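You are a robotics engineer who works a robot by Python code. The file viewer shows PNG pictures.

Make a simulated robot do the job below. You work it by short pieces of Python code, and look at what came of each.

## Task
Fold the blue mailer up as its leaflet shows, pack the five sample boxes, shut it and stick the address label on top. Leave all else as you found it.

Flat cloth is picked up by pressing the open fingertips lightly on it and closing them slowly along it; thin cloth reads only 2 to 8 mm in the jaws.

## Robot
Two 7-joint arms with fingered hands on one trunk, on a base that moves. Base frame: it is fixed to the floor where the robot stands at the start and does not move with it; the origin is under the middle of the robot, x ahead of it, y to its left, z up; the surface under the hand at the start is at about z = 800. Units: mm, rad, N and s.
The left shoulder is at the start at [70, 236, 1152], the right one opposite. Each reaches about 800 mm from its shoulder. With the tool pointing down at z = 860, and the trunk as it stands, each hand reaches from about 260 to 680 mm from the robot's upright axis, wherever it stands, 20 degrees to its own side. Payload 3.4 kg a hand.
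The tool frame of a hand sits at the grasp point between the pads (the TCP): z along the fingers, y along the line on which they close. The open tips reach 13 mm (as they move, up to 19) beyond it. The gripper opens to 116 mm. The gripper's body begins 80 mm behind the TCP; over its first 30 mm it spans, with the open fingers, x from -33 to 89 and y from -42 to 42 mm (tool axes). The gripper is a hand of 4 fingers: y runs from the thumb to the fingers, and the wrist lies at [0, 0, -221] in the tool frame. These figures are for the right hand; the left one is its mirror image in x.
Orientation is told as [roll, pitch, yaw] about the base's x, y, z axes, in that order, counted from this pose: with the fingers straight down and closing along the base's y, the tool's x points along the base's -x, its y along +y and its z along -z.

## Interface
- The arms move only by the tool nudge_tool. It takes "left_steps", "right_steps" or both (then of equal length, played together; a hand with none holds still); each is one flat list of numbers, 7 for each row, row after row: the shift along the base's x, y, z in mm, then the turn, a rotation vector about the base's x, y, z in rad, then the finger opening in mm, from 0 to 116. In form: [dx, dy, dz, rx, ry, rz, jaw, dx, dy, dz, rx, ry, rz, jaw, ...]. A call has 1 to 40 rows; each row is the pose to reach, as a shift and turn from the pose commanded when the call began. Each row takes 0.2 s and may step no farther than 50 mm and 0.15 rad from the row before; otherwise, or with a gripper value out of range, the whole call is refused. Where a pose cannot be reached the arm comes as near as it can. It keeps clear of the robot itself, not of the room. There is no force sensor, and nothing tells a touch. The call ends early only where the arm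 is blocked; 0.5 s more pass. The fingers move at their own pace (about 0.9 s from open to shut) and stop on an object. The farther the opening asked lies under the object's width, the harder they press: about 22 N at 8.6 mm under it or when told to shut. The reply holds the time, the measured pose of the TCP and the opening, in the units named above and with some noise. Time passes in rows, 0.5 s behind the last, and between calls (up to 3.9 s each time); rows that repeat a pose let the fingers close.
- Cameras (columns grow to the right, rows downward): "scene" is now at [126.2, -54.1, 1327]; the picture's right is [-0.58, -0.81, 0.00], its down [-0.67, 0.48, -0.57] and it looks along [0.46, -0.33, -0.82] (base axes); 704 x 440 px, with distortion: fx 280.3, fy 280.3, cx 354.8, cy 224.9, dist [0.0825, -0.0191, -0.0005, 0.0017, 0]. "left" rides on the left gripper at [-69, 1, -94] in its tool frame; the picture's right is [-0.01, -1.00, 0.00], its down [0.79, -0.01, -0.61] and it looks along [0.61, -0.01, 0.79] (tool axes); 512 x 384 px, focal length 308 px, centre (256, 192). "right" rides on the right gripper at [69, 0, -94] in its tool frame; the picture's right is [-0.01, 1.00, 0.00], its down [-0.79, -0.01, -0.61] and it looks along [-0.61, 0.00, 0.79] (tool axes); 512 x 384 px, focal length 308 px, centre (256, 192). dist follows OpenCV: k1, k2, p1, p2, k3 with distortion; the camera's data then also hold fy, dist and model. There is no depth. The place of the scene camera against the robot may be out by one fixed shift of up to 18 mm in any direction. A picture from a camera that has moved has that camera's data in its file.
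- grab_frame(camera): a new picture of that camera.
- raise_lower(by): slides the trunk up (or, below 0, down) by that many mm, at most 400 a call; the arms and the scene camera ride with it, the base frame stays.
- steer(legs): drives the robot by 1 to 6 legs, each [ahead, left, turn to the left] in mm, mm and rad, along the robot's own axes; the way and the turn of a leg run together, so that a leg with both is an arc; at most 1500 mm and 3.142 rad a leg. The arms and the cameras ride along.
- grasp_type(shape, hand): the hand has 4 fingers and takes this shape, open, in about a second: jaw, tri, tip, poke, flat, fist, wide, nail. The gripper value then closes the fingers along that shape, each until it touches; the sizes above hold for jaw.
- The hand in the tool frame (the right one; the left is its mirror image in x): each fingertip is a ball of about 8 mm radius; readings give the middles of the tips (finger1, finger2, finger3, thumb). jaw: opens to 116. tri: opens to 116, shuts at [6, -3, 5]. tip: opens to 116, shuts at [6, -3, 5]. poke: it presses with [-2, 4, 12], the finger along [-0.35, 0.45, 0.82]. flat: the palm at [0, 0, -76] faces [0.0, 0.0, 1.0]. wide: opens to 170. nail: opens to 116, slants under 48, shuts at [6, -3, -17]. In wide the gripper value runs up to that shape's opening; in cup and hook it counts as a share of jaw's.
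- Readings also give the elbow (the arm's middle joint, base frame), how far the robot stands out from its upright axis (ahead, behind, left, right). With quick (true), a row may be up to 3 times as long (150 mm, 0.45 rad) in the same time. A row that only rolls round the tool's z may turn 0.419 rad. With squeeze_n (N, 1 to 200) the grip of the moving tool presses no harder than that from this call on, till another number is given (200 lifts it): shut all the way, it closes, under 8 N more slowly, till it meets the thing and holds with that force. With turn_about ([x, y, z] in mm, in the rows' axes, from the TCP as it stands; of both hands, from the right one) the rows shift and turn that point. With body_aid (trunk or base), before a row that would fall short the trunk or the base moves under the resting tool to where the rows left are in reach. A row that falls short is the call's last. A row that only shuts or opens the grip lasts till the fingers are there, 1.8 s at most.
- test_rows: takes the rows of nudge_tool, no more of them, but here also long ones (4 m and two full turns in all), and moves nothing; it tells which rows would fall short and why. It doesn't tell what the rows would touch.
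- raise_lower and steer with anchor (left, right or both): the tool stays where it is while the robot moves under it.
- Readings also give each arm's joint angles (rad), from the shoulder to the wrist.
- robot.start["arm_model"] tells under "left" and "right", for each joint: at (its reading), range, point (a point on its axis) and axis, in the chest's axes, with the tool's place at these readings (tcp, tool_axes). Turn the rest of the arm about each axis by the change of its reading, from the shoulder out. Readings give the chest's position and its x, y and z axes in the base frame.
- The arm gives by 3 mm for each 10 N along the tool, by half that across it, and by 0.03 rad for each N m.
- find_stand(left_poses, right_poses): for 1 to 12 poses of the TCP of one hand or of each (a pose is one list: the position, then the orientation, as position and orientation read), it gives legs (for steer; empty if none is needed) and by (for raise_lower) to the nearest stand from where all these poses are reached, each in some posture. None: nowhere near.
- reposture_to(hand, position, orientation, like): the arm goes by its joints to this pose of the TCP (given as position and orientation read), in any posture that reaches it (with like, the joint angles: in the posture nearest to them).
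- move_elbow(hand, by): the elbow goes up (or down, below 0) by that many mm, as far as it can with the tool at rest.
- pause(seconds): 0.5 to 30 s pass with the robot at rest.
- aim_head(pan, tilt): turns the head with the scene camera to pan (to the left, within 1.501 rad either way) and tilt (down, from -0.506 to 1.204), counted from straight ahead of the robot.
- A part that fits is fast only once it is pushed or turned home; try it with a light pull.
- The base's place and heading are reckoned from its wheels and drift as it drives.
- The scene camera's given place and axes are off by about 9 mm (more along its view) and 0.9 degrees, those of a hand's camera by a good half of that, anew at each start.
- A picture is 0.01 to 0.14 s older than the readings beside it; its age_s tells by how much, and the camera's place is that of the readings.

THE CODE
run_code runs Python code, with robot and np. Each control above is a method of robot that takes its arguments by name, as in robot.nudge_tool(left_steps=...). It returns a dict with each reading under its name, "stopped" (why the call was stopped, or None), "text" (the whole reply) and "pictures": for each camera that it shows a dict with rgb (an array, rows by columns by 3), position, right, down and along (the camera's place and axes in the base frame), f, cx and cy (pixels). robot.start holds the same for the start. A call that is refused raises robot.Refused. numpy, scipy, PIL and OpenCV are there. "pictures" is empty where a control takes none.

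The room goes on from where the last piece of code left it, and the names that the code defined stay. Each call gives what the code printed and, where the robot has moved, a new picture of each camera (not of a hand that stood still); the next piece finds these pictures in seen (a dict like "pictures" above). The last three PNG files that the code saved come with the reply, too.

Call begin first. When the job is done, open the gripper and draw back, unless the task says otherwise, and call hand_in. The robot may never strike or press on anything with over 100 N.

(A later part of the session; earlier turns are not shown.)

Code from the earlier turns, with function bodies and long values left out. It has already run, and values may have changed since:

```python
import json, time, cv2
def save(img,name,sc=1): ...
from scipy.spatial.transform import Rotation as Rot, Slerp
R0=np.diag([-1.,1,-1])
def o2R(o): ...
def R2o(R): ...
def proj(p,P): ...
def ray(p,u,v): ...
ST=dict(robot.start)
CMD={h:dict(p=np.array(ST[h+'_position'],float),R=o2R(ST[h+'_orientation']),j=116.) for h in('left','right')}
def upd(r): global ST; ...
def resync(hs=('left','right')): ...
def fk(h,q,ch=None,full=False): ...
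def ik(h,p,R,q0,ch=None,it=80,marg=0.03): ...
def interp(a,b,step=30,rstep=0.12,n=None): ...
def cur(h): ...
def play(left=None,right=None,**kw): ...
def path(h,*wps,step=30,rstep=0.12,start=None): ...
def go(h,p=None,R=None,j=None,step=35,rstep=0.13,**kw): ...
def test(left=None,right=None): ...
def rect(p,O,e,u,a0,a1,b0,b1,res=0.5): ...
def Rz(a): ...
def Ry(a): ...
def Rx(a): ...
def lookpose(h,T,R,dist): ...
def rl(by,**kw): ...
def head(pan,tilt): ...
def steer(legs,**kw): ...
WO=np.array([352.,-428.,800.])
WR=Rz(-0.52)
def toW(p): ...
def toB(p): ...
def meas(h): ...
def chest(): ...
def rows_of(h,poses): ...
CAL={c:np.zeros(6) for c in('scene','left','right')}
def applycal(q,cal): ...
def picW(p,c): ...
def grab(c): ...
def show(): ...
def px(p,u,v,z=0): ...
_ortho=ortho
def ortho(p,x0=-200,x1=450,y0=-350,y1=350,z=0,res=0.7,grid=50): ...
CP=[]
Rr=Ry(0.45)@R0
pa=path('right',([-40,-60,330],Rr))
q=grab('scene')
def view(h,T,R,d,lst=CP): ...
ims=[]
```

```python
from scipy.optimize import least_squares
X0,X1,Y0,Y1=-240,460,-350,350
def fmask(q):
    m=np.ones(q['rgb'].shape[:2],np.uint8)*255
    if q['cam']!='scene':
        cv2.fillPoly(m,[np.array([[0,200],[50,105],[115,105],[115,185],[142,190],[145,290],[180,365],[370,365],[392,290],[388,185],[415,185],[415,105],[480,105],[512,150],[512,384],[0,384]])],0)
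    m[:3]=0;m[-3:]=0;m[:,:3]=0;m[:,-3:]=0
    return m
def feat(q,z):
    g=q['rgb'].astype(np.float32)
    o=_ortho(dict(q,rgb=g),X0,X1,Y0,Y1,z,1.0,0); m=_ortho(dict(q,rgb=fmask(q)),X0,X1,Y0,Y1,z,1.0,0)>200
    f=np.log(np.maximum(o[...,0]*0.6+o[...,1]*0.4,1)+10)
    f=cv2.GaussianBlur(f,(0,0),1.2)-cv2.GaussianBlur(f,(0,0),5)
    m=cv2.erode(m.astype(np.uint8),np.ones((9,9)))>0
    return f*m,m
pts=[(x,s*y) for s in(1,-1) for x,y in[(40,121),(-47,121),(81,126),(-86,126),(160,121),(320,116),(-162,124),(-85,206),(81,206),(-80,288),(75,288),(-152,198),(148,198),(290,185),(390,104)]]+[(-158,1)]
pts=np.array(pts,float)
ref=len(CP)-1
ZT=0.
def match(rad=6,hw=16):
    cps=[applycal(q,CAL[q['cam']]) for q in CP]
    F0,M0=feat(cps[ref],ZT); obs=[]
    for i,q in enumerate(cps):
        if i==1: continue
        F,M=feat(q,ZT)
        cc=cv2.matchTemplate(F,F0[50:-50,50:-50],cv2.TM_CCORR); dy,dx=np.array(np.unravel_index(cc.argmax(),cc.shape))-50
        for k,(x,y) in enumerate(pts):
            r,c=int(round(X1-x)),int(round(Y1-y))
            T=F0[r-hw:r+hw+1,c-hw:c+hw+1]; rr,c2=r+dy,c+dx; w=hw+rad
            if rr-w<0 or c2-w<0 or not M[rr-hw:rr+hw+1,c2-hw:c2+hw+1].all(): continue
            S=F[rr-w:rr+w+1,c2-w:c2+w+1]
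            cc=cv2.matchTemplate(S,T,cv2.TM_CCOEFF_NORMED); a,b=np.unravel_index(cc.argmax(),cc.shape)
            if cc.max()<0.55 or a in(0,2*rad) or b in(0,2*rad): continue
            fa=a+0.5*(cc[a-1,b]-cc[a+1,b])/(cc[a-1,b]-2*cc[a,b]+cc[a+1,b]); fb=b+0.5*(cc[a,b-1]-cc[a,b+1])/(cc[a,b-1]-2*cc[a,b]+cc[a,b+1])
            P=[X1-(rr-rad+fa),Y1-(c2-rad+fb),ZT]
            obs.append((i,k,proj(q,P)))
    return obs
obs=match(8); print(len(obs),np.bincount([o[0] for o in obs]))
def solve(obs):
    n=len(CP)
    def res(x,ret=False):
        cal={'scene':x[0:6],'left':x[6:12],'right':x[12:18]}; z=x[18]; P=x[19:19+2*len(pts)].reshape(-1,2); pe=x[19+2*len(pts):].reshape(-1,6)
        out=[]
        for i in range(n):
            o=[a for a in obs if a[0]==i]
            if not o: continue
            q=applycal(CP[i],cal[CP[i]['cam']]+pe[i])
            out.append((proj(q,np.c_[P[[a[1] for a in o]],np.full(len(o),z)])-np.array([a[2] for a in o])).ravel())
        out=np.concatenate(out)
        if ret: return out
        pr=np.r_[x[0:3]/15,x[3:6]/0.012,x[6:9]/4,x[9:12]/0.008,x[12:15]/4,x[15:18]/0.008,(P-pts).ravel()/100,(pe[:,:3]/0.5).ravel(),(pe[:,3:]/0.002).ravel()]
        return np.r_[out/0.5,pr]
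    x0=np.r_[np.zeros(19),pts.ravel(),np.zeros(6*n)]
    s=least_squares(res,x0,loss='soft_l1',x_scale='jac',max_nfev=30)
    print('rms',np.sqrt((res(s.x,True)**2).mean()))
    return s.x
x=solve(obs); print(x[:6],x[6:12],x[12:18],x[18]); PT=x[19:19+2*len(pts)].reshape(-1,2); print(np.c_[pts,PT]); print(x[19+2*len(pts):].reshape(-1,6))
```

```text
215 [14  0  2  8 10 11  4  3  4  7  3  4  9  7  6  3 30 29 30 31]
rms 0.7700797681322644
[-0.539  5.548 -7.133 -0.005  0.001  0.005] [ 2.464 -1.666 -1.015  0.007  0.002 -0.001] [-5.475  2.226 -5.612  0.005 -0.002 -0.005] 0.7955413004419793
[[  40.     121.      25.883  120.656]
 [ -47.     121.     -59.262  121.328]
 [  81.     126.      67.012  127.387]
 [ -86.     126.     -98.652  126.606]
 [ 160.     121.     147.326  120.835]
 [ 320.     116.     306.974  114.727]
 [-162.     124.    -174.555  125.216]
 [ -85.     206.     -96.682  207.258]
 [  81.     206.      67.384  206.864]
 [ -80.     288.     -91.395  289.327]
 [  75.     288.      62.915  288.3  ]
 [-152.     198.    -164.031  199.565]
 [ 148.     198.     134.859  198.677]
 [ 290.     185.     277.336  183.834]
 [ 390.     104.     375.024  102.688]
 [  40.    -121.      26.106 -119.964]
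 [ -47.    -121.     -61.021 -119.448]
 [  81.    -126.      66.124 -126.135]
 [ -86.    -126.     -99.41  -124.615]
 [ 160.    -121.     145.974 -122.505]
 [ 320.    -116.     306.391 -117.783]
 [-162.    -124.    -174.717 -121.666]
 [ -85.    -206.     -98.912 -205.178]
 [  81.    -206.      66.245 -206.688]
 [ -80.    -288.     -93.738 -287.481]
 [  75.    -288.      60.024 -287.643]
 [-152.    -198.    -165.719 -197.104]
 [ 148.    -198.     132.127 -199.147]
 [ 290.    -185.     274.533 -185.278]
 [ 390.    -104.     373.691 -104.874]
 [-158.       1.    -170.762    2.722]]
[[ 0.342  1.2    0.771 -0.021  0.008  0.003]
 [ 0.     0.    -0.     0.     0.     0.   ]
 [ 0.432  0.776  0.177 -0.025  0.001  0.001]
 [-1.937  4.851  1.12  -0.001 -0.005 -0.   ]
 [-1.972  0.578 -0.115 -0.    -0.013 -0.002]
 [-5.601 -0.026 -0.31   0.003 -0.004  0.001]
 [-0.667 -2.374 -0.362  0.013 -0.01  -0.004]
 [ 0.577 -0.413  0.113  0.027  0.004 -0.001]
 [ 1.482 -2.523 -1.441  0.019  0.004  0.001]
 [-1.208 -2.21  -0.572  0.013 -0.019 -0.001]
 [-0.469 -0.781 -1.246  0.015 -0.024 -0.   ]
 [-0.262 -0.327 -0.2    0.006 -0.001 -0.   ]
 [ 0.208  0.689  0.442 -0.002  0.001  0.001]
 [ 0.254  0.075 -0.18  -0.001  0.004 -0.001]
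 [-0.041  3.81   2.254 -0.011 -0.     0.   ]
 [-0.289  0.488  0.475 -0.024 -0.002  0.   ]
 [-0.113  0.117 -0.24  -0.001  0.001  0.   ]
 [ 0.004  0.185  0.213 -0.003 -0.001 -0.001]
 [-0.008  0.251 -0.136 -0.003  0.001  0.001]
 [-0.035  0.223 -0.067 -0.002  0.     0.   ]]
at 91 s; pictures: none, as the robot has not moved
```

```python
CAL={c:np.zeros(9) for c in('scene','left','right')}
def applycal(q,cal):
    q=dict(q); M=q['M0']
    q['position']=q['p0']+M@cal[:3]+cal[6:9]
    M=M@Rot.from_rotvec(cal[3:6]).as_matrix()
    q['right'],q['down'],q['along']=M.T
    return q
def solve(obs,ws=1.0):
    n=len(CP); NP=28
    G=[([a[1] for a in obs if a[0]==i],np.array([a[2] for a in obs if a[0]==i])) for i in range(n)]
    def res(x,ret=False):
        cal={'scene':x[0:9],'left':x[9:18],'right':x[18:27]}; z=x[27]; P=x[NP:NP+2*len(pts)].reshape(-1,2); pe=x[NP+2*len(pts):].reshape(-1,6)
        out=[]
        for i in range(n):
            if not G[i][0]: continue
            q=applycal(CP[i],cal[CP[i]['cam']]+np.r_[pe[i],0,0,0])
            out.append((proj(q,np.c_[P[G[i][0]],np.full(len(G[i][0]),z)])-G[i][1]).ravel())
        out=np.concatenate(out)
        if ret: return out
        pr=np.r_[x[0:3]/6,x[3:6]/0.012,x[6:9]/10,x[9:12]/4,x[12:15]/0.008,x[15:18]/ws,x[18:21]/4,x[21:24]/0.008,x[24:27]/ws,(P-pts).ravel()/300,(pe[:,:3]/1.0).ravel(),(pe[:,3:]/0.003).ravel()]
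        return np.r_[out/0.6,pr]
    x0=np.r_[np.zeros(NP),pts.ravel(),np.zeros(6*n)]
    s=least_squares(res,x0,x_scale='jac',max_nfev=30)
    print('rms',np.sqrt((res(s.x,True)**2).mean()),s.cost,s.nfev)
    return s.x
x=solve(obs,2); print(x[:9],x[9:18],x[18:27],x[27],sep='\n'); PT=x[28:28+2*len(pts)].reshape(-1,2); print(np.c_[pts,PT][[0,1,2,3,5,15,16,17,18,20]]); print(x[28+2*len(pts):].reshape(-1,6))
```

```text
rms 0.45744000479616015 141.28251538461615 5
[-2.998  3.861 -5.435 -0.013  0.009  0.004 -7.747  3.618  0.513]
[-3.684 -0.185 -0.181  0.005 -0.003  0.002 -1.021 -0.074 -0.367]
[-2.977  3.521 -4.278  0.008  0.001 -0.002  1.365 -0.07   0.347]
1.9567011870126065
[[  40.     121.      16.729  119.654]
 [ -47.     121.     -69.157  120.504]
 [  81.     126.      56.274  125.222]
 [ -86.     126.    -107.829  126.892]
 [ 320.     116.     291.728  112.662]
 [  40.    -121.      16.293 -119.957]
 [ -47.    -121.     -70.347 -119.54 ]
 [  81.    -126.      55.269 -125.841]
 [ -86.    -126.    -109.768 -124.341]
 [ 320.    -116.     290.947 -117.538]]
[[ 0.115 -0.206 -0.235  0.001 -0.001  0.001]
 [-0.     0.    -0.    -0.    -0.     0.   ]
 [-0.525  0.039  0.207 -0.    -0.002 -0.   ]
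 [-0.708  0.695  1.231  0.001  0.002 -0.004]
 [ 0.312  0.218 -0.283  0.     0.003 -0.001]
 [ 0.972 -0.637 -0.596  0.001 -0.     0.003]
 [ 0.294  0.406  0.297 -0.001 -0.    -0.003]
 [ 0.122  0.042  0.516 -0.001 -0.002  0.003]
 [-0.769 -0.338 -1.404 -0.    -0.001 -0.   ]
 [ 0.021 -0.207  0.461  0.    -0.001  0.002]
 [-0.256 -0.165  0.212  0.001 -0.001  0.001]
 [ 0.487  0.345  0.058 -0.001  0.001  0.001]
 [-0.261  0.238 -0.28   0.    -0.002  0.002]
 [-0.244 -0.33  -0.555  0.001  0.001 -0.002]
 [-0.192  0.334  0.344 -0.001  0.    -0.002]
 [ 0.214 -0.227 -0.251  0.001  0.001 -0.001]
 [ 0.068  0.06   0.071 -0.     0.     0.001]
 [-0.071 -0.212 -0.074  0.001 -0.    -0.   ]
 [ 0.003  0.293 -0.019 -0.001  0.    -0.   ]
 [-0.083 -0.033 -0.128  0.     0.     0.   ]]
at 91 s; pictures: none, as the robot has not moved
```

```python
CAL={'scene':x[0:9].copy(),'left':x[9:18].copy(),'right':x[18:27].copy()}
sh=np.array([-26.5,0.4,0]); WO=toB(sh)
for q in CP: q['p0']=q['p0']-sh
for h in CMD: CMD[h]['p']=CMD[h]['p']-sh
CP=[applycal(q,CAL[q['cam']]) for q in CP]
acc=0;wt=0
for q in CP:
    if q is CP[1]: continue
    o=_ortho(q,-180,410,-305,305,2,0.5,0).astype(float); m=_ortho(dict(q,rgb=fmask(q)),-180,410,-305,305,2,0.5,0)/255.
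    w=(m>0.95)*(1 if q['cam']=='scene' else 6); acc=acc+o*w[...,None]; wt=wt+w
mos=(acc/np.maximum(wt,1e-3)[...,None]*1.3).clip(0,255).astype(np.uint8)
for xx in range(-150,401,50):
    cv2.putText(mos,str(xx),(2,int((410-xx)*2)+4),0,0.4,(255,255,0),1)
    for yy in range(-300,301,50): cv2.drawMarker(mos,(int((305-yy)*2),int((410-xx)*2)),(255,255,0),0,6,1)
for yy in range(-300,301,50): cv2.putText(mos,str(yy),(int((305-yy)*2)-12,12),0,0.4,(255,255,0),1)
save(mos,'a.png')
q=grab('scene'); save(ortho(q,-250,600,-400,650,res=0.8),'b.png')
```

```text
at 91 s; pictures: a.png, b.png
```

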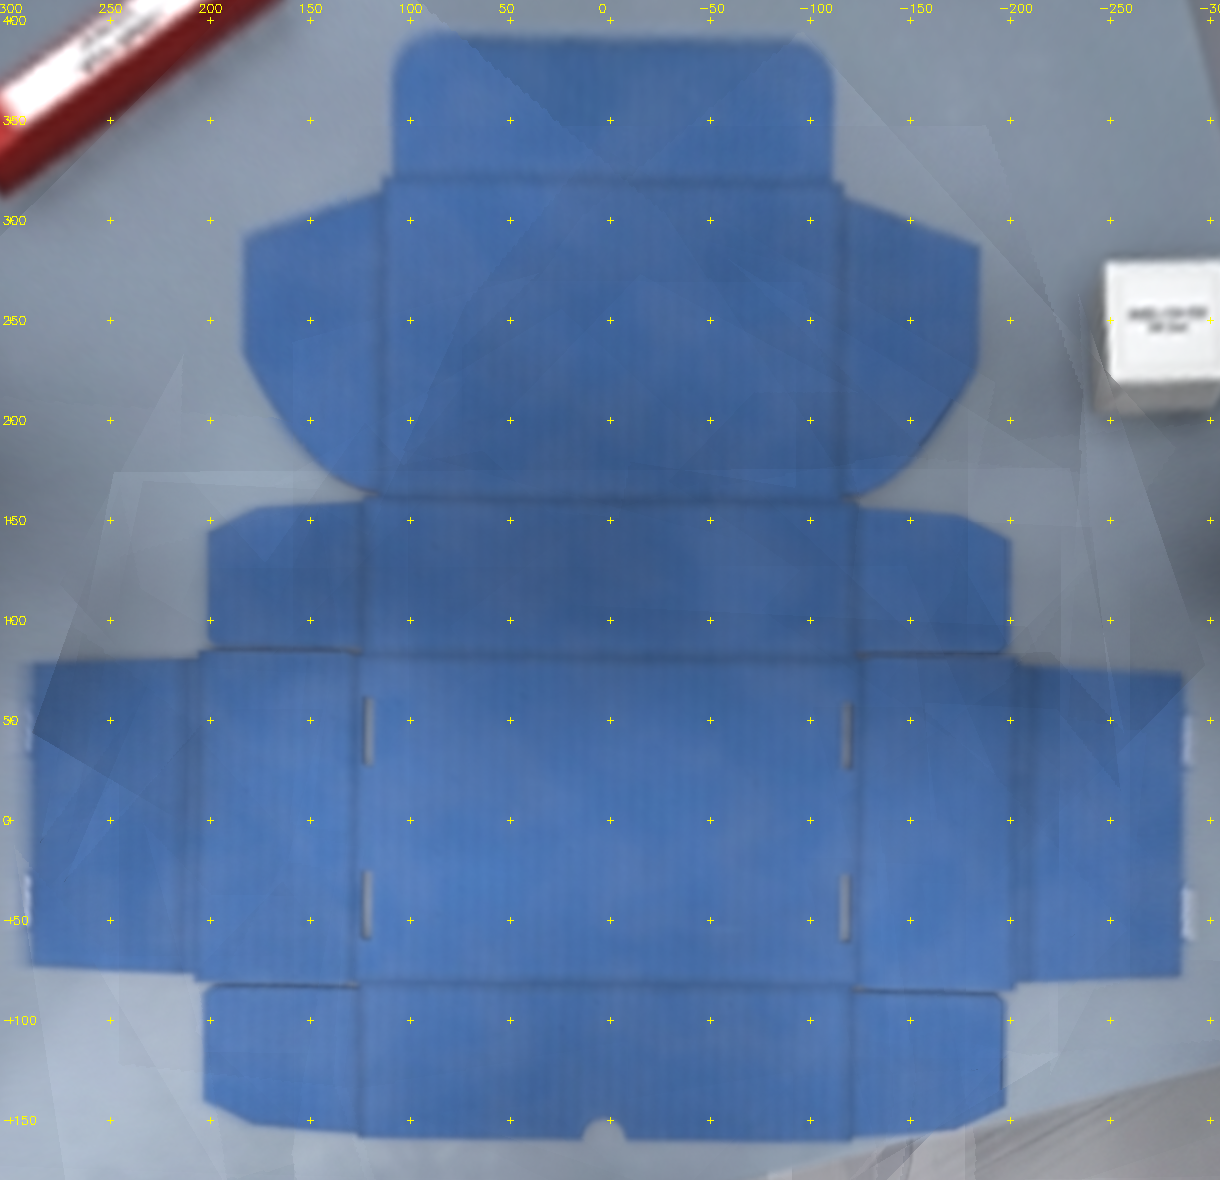

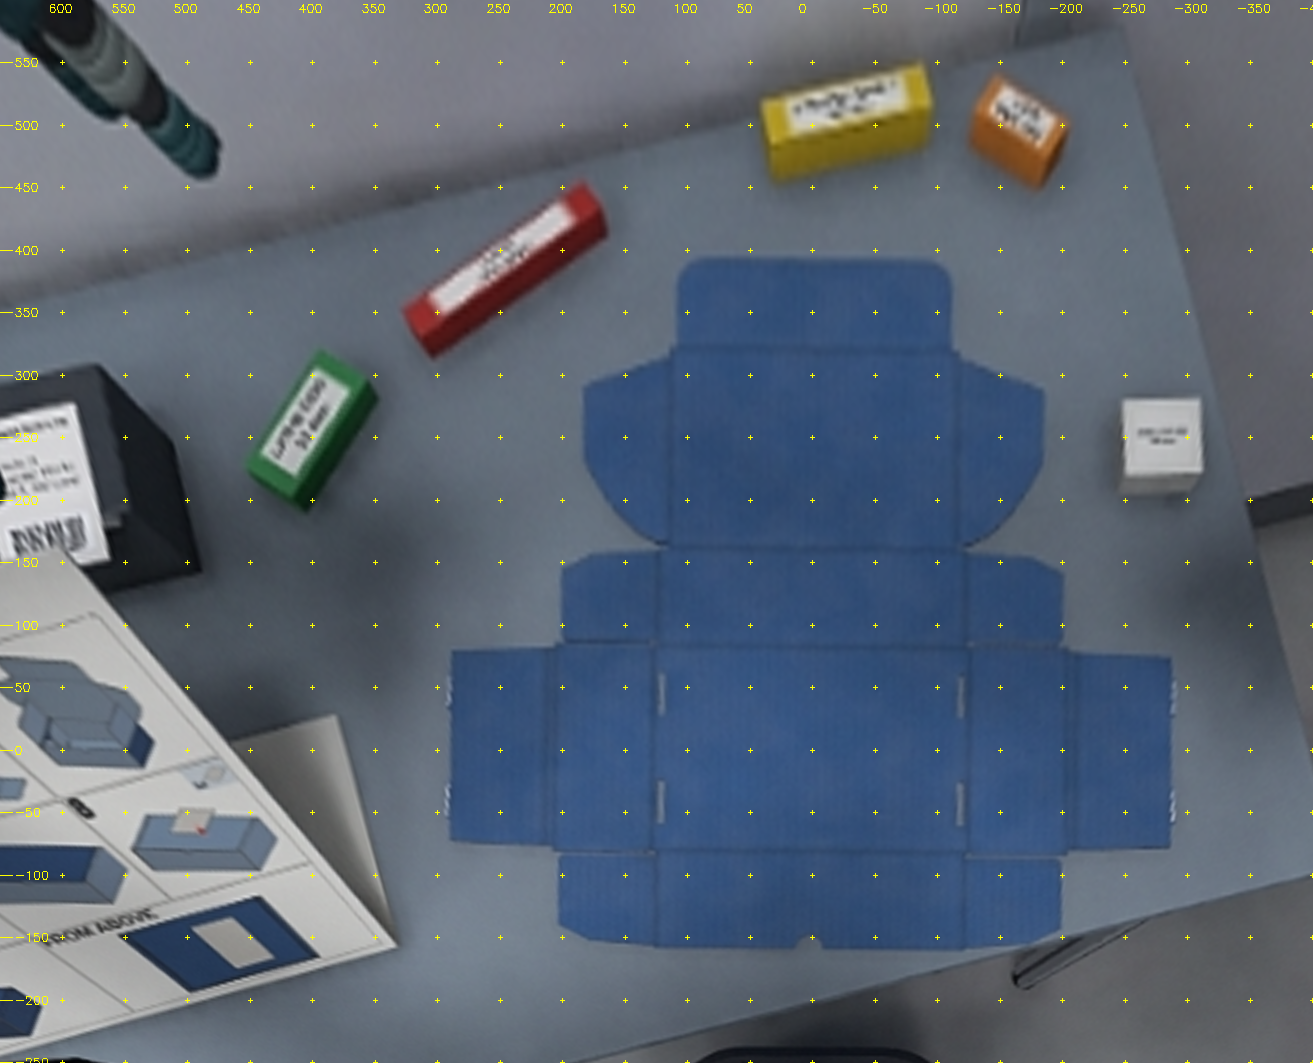

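```python
def shape(h,s):
    r=upd(robot.grasp_type(shape=s,hand=h)); CMD[h]['j']=116. if s!='wide' else 170.
    if r['stopped']: print('STOPPED',r['stopped'])
    return r
def jaw(h,j,**kw): return play(**{h:[(CMD[h]['p'],CMD[h]['R'],j)]},**kw)
def crop(q,P,w=80,h=None,sc=4):
    h=h or w
    u,v=proj(q,P); u=int(u);v=int(v)
    im=cv2.copyMakeBorder(q['rgb'],400,400,400,400,0)[v+400-h:v+400+h,u+400-w:u+400+w]
    return cv2.resize(im,None,fx=sc,fy=sc,interpolation=cv2.INTER_CUBIC)
Rv=Ry(-0.55)@Rz(np.pi)@R0
go('right',[20,0,330],Rv)
ims=[];hims=[]
for s,js in[('nail',[116,48,25,0]),('poke',[116,0]),('flat',[116]),('tip',[116,0]),('tri',[0]),('fist',[116]),('jaw',[0])]:
    shape('right',s)
    for j in js:
        jaw('right',j); q=grab('scene'); im=crop(q,CMD['right']['p']-45*Rv[:,2],w=62,sc=3)
        cv2.putText(im,f'{s} {j}',(5,20),0,0.7,(255,255,0),2); ims.append(im); hims.append(grab('right')['rgb'])
        print(s,j,ST['right_width'],ST['right_fingertips'])
def sheet(ims,n=4):
    ims=list(ims)
    while len(ims)%n: ims.append(ims[0]*0)
    return np.vstack([np.hstack(ims[i:i+n]) for i in range(0,len(ims),n)])
save(sheet(ims),'a.png'); save(sheet(hims),'b.png',0.7)
```

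```text
nail 116 116.0 [[19.5, 65.6, 4.5], [-18.6, 66.0, 4.8], [-19.4, -65.7, 5.1], [19.0, -66.4, 5.0]]
nail 48 48.0 [[17.8, 27.4, -13.4], [-17.8, 26.9, -13.0], [-18.8, -27.2, -12.2], [18.6, -28.1, -13.8]]
nail 25 25.2 [[19.2, 21.0, -17.3], [-18.9, 20.5, -17.9], [-18.8, -21.8, -17.0], [20.3, -21.7, -17.1]]
nail 0 0.0 [[18.4, 4.0, -18.2], [-19.2, 5.0, -19.6], [-18.5, -5.2, -19.0], [19.0, -3.8, -18.4]]
poke 116 0.0 [[18.4, 12.7, -21.1], [-19.0, 13.2, -20.3], [-18.9, -13.0, -19.9], [1.3, 0.8, 6.0]]
poke 0 0.0 [[18.4, 12.7, -21.1], [-18.8, 11.6, -21.1], [-18.7, -12.1, -20.7], [1.3, 0.8, 6.0]]
flat 116 0.0 [[18.9, 18.8, 13.7], [-18.5, 9.8, 12.5], [-19.1, -9.8, 13.0], [9.5, 17.1, 1.6]]
tip 116 115.7 [[18.8, 65.4, 4.9], [-19.1, 66.4, 5.6], [-18.9, -65.5, 5.1], [19.6, -65.6, 4.6]]
tip 0 0.0 [[19.1, 8.0, 5.2], [-19.0, 5.2, 5.9], [-18.5, -5.3, 4.9], [19.5, -4.2, 4.6]]
tri 0 0.1 [[18.9, 7.9, 6.1], [-18.8, 5.6, 5.1], [-18.8, -7.1, 5.4], [19.0, -5.6, 4.6]]
fist 116 0.1 [[19.0, -28.9, -17.9], [-19.0, 18.2, 6.3], [-18.9, 18.8, -17.5], [18.9, -35.2, 11.7]]
jaw 0 0.1 [[19.1, 6.7, 5.5], [-18.8, 3.6, 4.2], [-18.5, -5.7, 4.0], [18.8, -2.8, 3.7]]
at 125 s; pictures: scene, right, a.png, b.png
```

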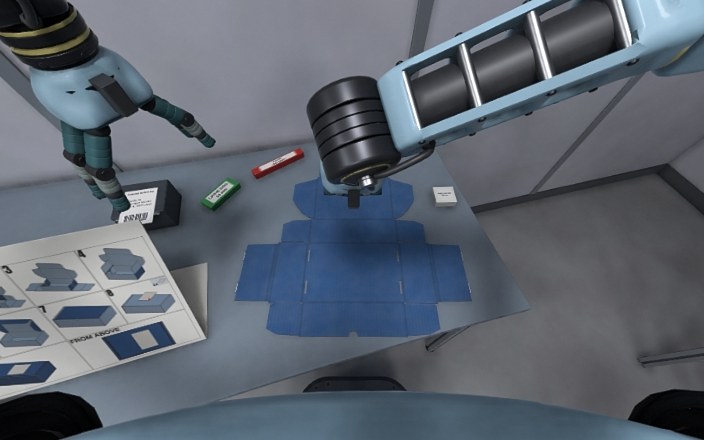

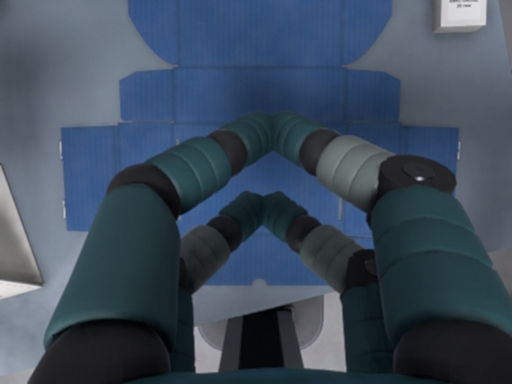

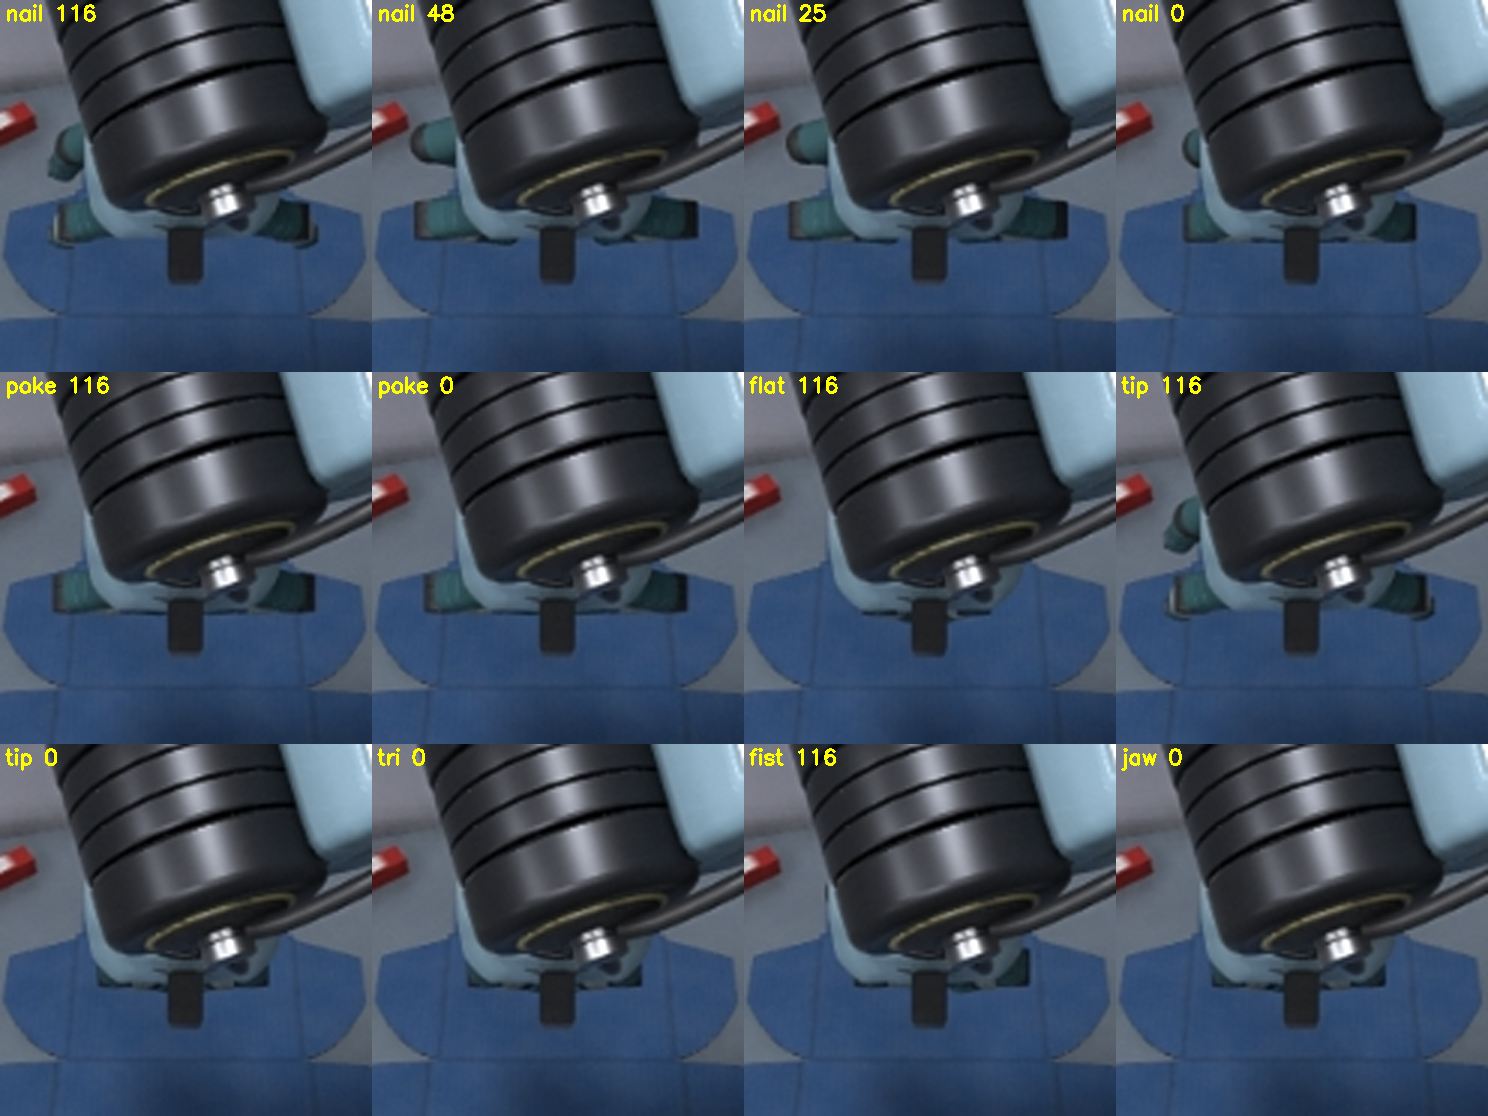

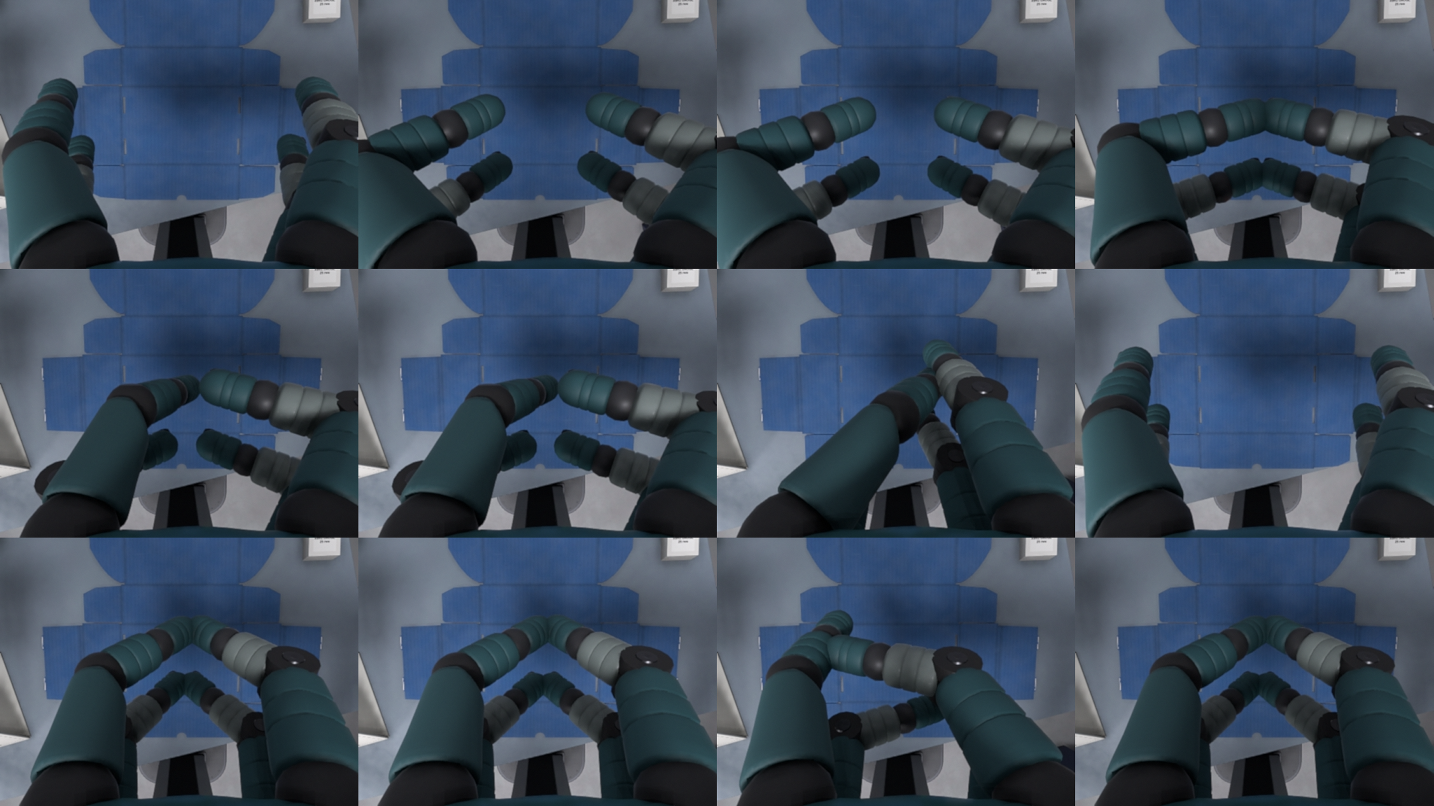

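```python
RR=Rz(np.pi/2)@R0
go('right',[20,-110,300],RR)
RL=Rx(-0.85)@Rz(np.pi/2)@R0
P=lookpose('left',[20,-91,270],RL,215); print(P,RL[:,2])
print(test(left=path('left',(P,RL))))
go('left',P,RL)
ims=[]
def sideview(lbl):
    q=grab('left'); p,R=meas('right')
    im=rect(q,p+R@np.array([-19,0,0]),R[:,1],-R[:,2],-90,90,-25,125,0.4)
    for a in range(-80,81,20):
        for b in range(-20,121,20): cv2.drawMarker(im,(int((a+90)/0.4),int((125-b)/0.4)),(255,255,0) if a or b else (255,0,0),0,5,1)
    cv2.putText(im,lbl,(5,20),0,0.7,(255,255,0),2); return im
for s,js in[('jaw',[116,60,25,0]),('nail',[48,25,0]),('poke',[0]),('flat',[0])]:
    shape('right',s)
    for j in js:
        jaw('right',j); ims.append(sideview(f'{s} {j}'))
save(sheet(ims,3),'a.png')
```

```text
[ 18.85    7.003 273.368] [ 0.    -0.751 -0.66 ]
every row is in reach
left fingertips at the last pose, as now bent (base frame): [[297.0, -376.0, 1056.0], [284.0, -398.0, 1085.0], [399.0, -464.0, 1085.0], [412.0, -442.0, 1057.0]]
at 147 s; pictures: scene, right, left, a.png
```

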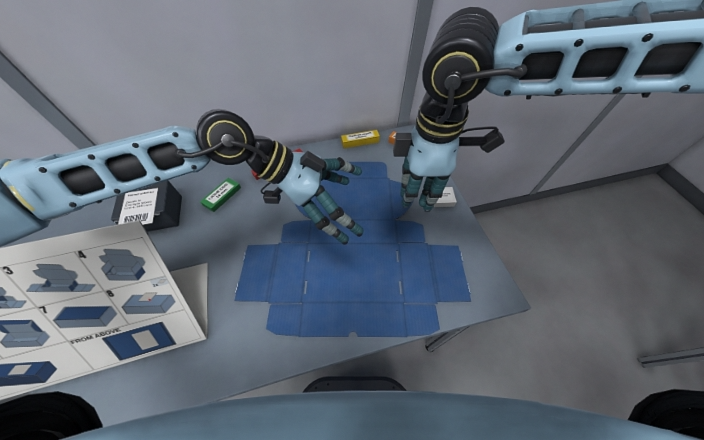

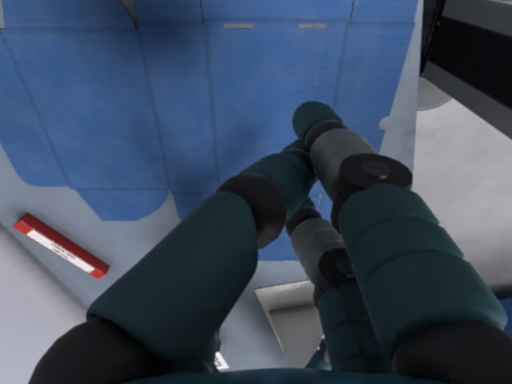

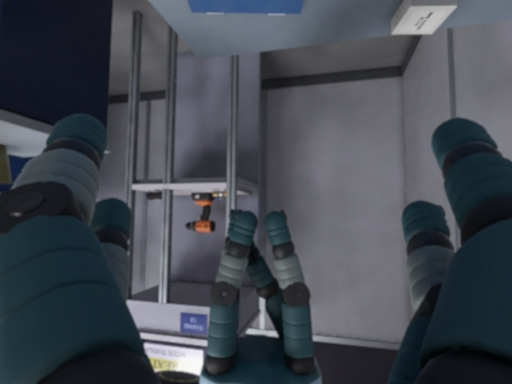

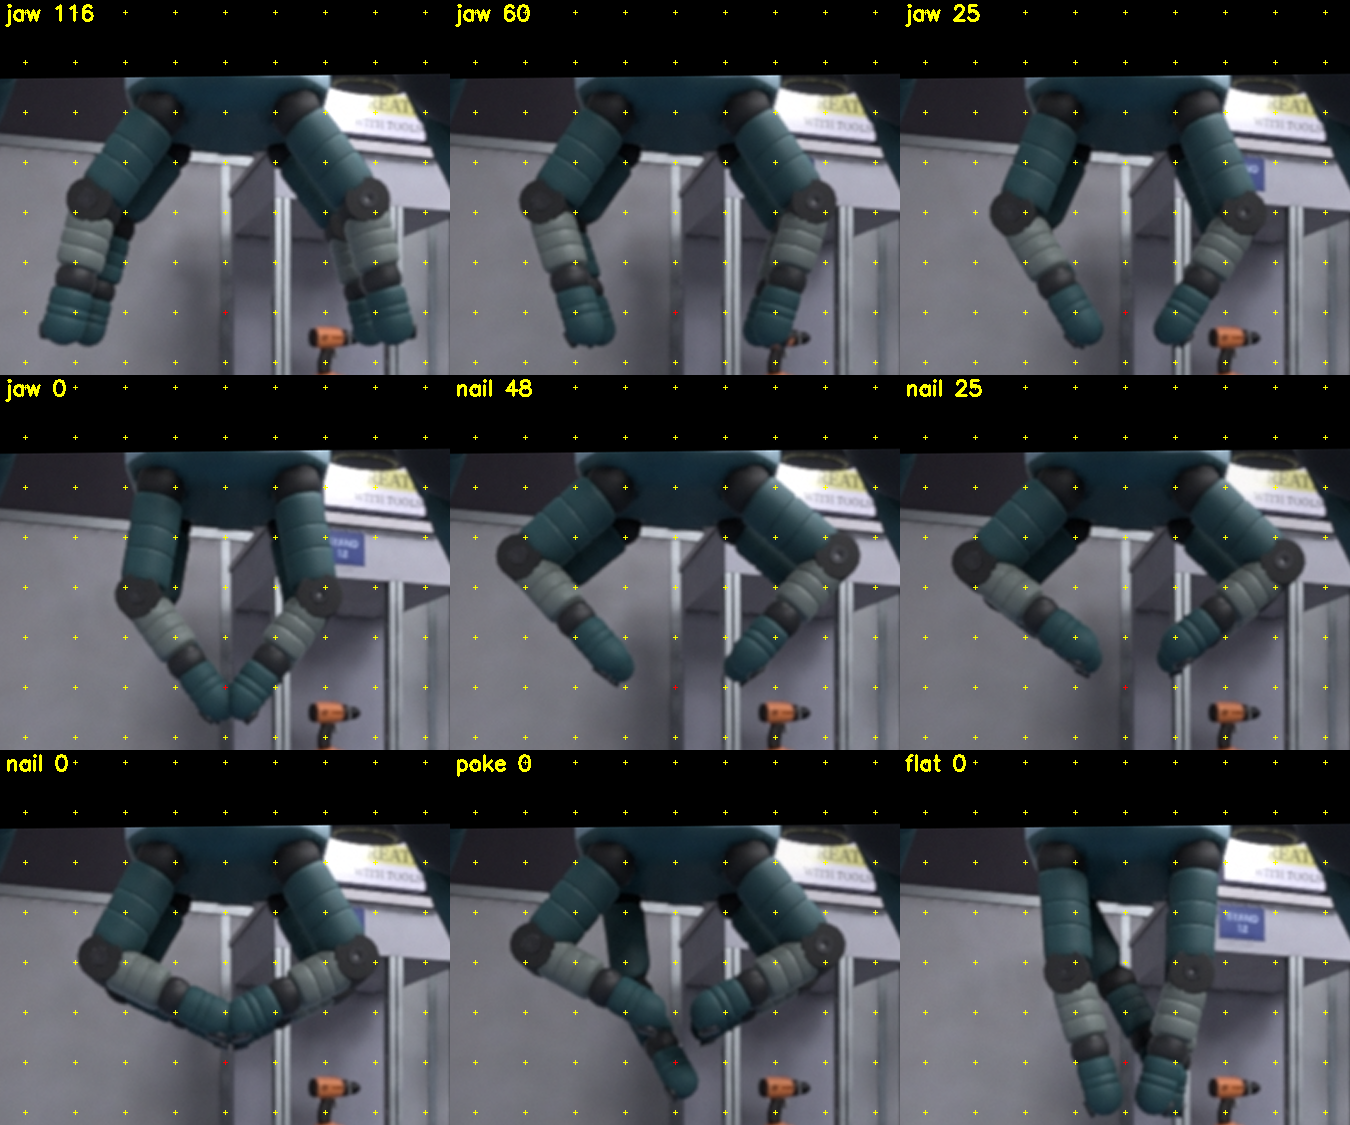

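```python
def tips(h):
    p,R=meas(h); return p+np.array(ST[h+'_fingertips'])@R.T
def at(h,p=None,R=None,j=None,tol=0.8,**kw):
    p=CMD[h]['p'].copy() if p is None else np.array(p,float); R=CMD[h]['R'].copy() if R is None else R
    ok=go(h,p,R,j,**kw)
    if not ok: return False
    pm,Rm=meas(h)
    if np.linalg.norm(pm-p)>12: print('large error',pm-p); return False
    if np.linalg.norm(pm-p)>tol:
        CMD[h]['p']=pm; ok=go(h,p,R)
    return ok
def wait(s=0.6): upd(robot.pause(seconds=s))
def descend(h,zs,verbose=True):
    for z in zs:
        p=CMD[h]['p'].copy(); p[2]=z; go(h,p,step=5); pm,_=meas(h)
        if verbose: print(z,np.round(pm-p,1),np.round(tips(h)[:,2],1),ST[h+'_width'])
shape('right','jaw')
go('right',[-120,-170,220],RR,40)
RV=Rz(np.pi/2)@R0
go('left',[25,70,200],RV,40)
at('left',[25,70,30])
descend('left',[22,19,17,15,13,11])
show()
```

```text
22 [ 1.9  0.1 -1.5] [15.6 15.8 15.6 15.9] 39.7
19 [ 0. -0. -1.] [13.1 13.3 13.1 13.4] 39.7
17 [ 0.  -0.   0.4] [12.5 12.7 12.5 12.8] 39.7
15 [ 0.  -0.   2.1] [12.2 12.5 12.8 12.4] 40.5
13 [ 0.2 -0.1  3.9] [12.  12.1 12.6 12.8] 40.7
11 [1.2 0.5 5.7] [12.9 12.  11.9 12.6] 40.7
left p [26.2 70.5 16.7] o [-0.002  0.004  1.57 ] w 40.7 jaw err [1.2 0.5 5.7] [-0.004 -0.002 -0.001] q [1.117, 0.36, -1.847, 1.36, -1.941, 1.077, 1.155] elb [-104.  302.  389.]
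right p [-121.3 -169.8  220. ] o [-0.005 -0.002  1.574] w 39.9 jaw err [-1.3  0.2  0. ] [ 0.002 -0.005  0.003] q [1.857, 0.965, -2.154, 2.489, -1.754, 1.232, 1.503] elb [-169. -451.  547.]
t 158.3 base [-32.1, -215.8, -0.522] chest [-411.   -5.  514.]
at 158 s; pictures: scene, right, left
```

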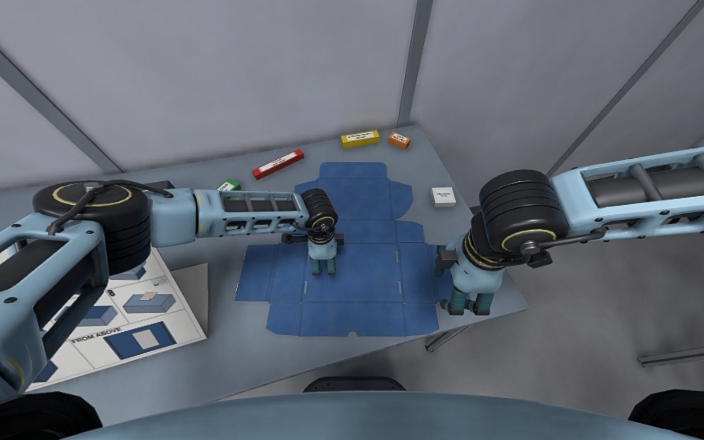

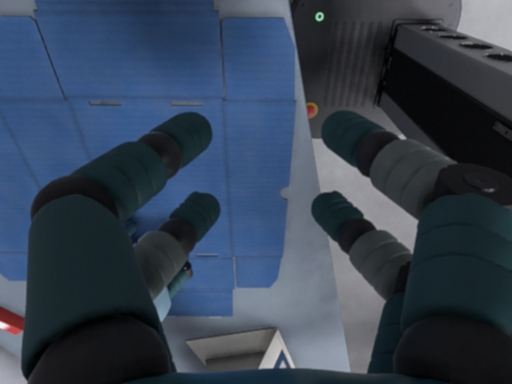

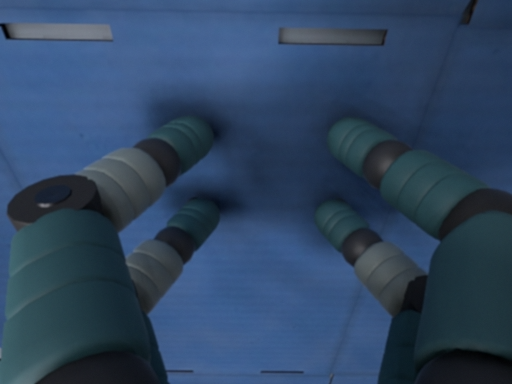

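```python
descend('left',[13],False)
shape('right','nail'); jaw('right',48)
def tipT(h,idx):  # mean tool-frame position of given tips
    return np.array(ST[h+'_fingertips'])[list(idx)].mean(0)
Rs=Ry(-0.3)@Rz(np.pi/2)@R0
tp=tipT('right',(0,1)); print(tp)
P=np.array([-174,-40,25])-Rs@tp
print(test(right=path('right',(P+[0,0,60],Rs),(P,Rs))))
go('right',P+[0,0,60],Rs); at('right',P)
print(tips('right'))
descend('right',P[2]-np.array([10,13,15,17,18.5]))
print(tips('right')); show()
save(grab('right')['rgb'],'a.png',2)
```

```text
[ -0.05  28.65 -12.65]
every row is in reach
right fingertips at the last pose, as now bent (base frame): [[148.0, -378.0, 827.0], [167.0, -345.0, 827.0], [215.0, -372.0, 844.0], [196.0, -405.0, 844.0]]
[[-173.972  -58.306   24.66 ]
 [-172.993  -19.807   24.639]
 [-118.816  -19.55    42.384]
 [-118.722  -57.75    42.318]]
11.381647333408463 [-0.1 -0.1  0.6] [15.7 15.6 33.4 33.3] 48.4
8.381647333408463 [1.8 0.1 2.1] [14.2 14.1 31.9 31.8] 48.4
6.381647333408463 [ 1.2 -0.3  0.5] [10.6 10.5 28.3 28.2] 48.4
4.381647333408463 [ 1.8 -0.4  0.7] [ 8.8  8.7 26.5 26.4] 48.4
2.8816473334084627 [ 1.4 -0.3  1. ] [ 8.9  8.2 25.3 25.2] 47.9
[[-171.563  -59.21     8.885]
 [-173.415  -20.908    8.202]
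 [-117.876  -20.753   25.261]
 [-117.782  -58.953   25.195]]
left p [26.6 71.8 18.2] o [-0.002  0.002  1.569] w 40.4 jaw err [1.6 1.8 5.2] [-0.002 -0.002 -0.002] q [1.133, 0.358, -1.862, 1.37, -1.932, 1.073, 1.168] elb [-104.  301.  390.]
right p [-141.5  -40.3    3.9] o [-0.298  0.     1.57 ] w 47.9 nail err [ 1.4 -0.3  1. ] [ 0.     0.002 -0.001] q [1.182, 0.166, -2.327, 1.909, -2.59, 1.199, 2.239] elb [ -97. -264.  389.]
t 171.6 base [-32.1, -215.8, -0.522] chest [-411.   -5.  511.]
at 172 s; pictures: scene, right, a.png
```

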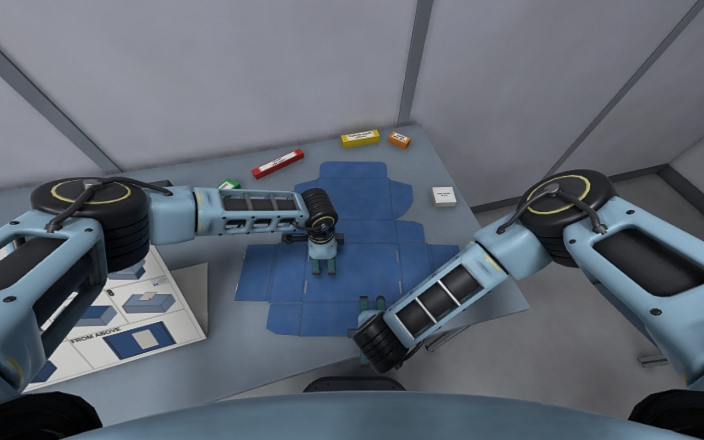

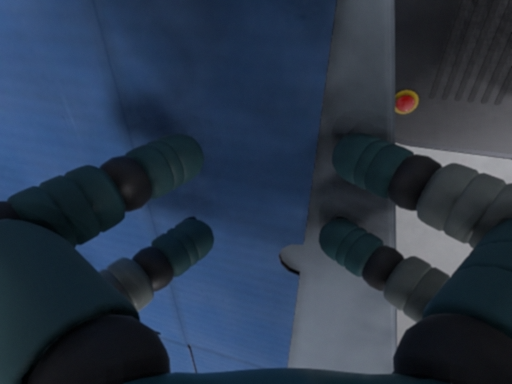

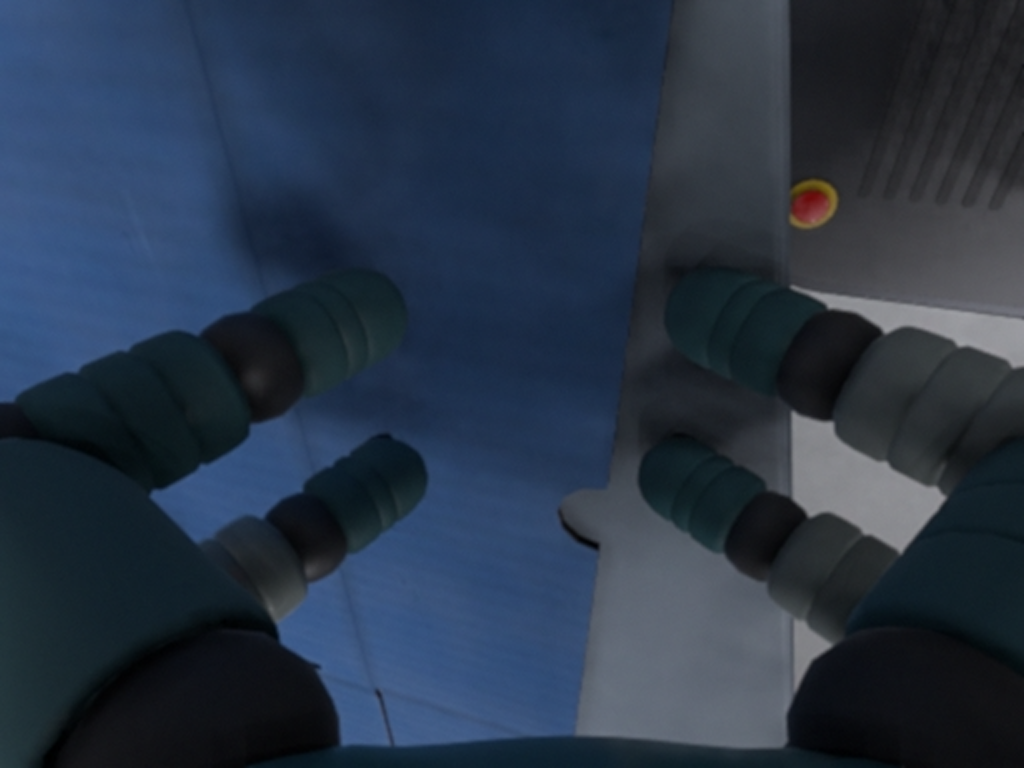

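```python
def rel(h,d,step=5,**kw): return go(h,CMD[h]['p']+np.array(d,float),step=step,**kw)
rel('right',[0,0,-1.2])
ims=[]
for d in(7,4,4,4):
    rel('right',[d,0,0],step=2); print(np.round(meas('right')[0]-CMD['right']['p'],1),tips('right')[:2].round(1).tolist(),ST['right_width'])
    ims.append(grab('right')['rgb'])
save(sheet(ims,2),'a.png',1.4); show()
```

```text
[ 1.1 -0.5  2.5] [[-166.6, -59.1, 8.2], [-166.9, -21.7, 7.7]] 48.3
[-0.3 -0.7  3. ] [[-164.1, -59.2, 8.8], [-164.2, -21.8, 8.3]] 48.6
[-1.8 -0.   2.8] [[-161.6, -58.6, 8.6], [-161.8, -21.2, 8.0]] 48.2
[-2.7 -0.4  3.2] [[-157.9, -59.8, 10.1], [-158.4, -21.5, 9.4]] 48.0
left p [25.8 71.6 16.5] o [-0.005 -0.002  1.571] w 40.1 jaw err [0.8 1.6 3.5] [ 0.002 -0.005  0.   ] q [1.133, 0.356, -1.864, 1.363, -1.932, 1.075, 1.164] elb [-104.  299.  392.]
right p [-126.6  -40.5    4.9] o [-0.292  0.     1.573] w 48.0 nail err [-2.7 -0.4  3.2] [-0.     0.008  0.002] q [1.201, 0.18, -2.311, 1.88, -2.553, 1.157, 2.185] elb [ -94. -271.  396.]
t 176.5 base [-32.1, -215.8, -0.522] chest [-412.   -4.  511.]
at 176 s; pictures: scene, right, a.png
```

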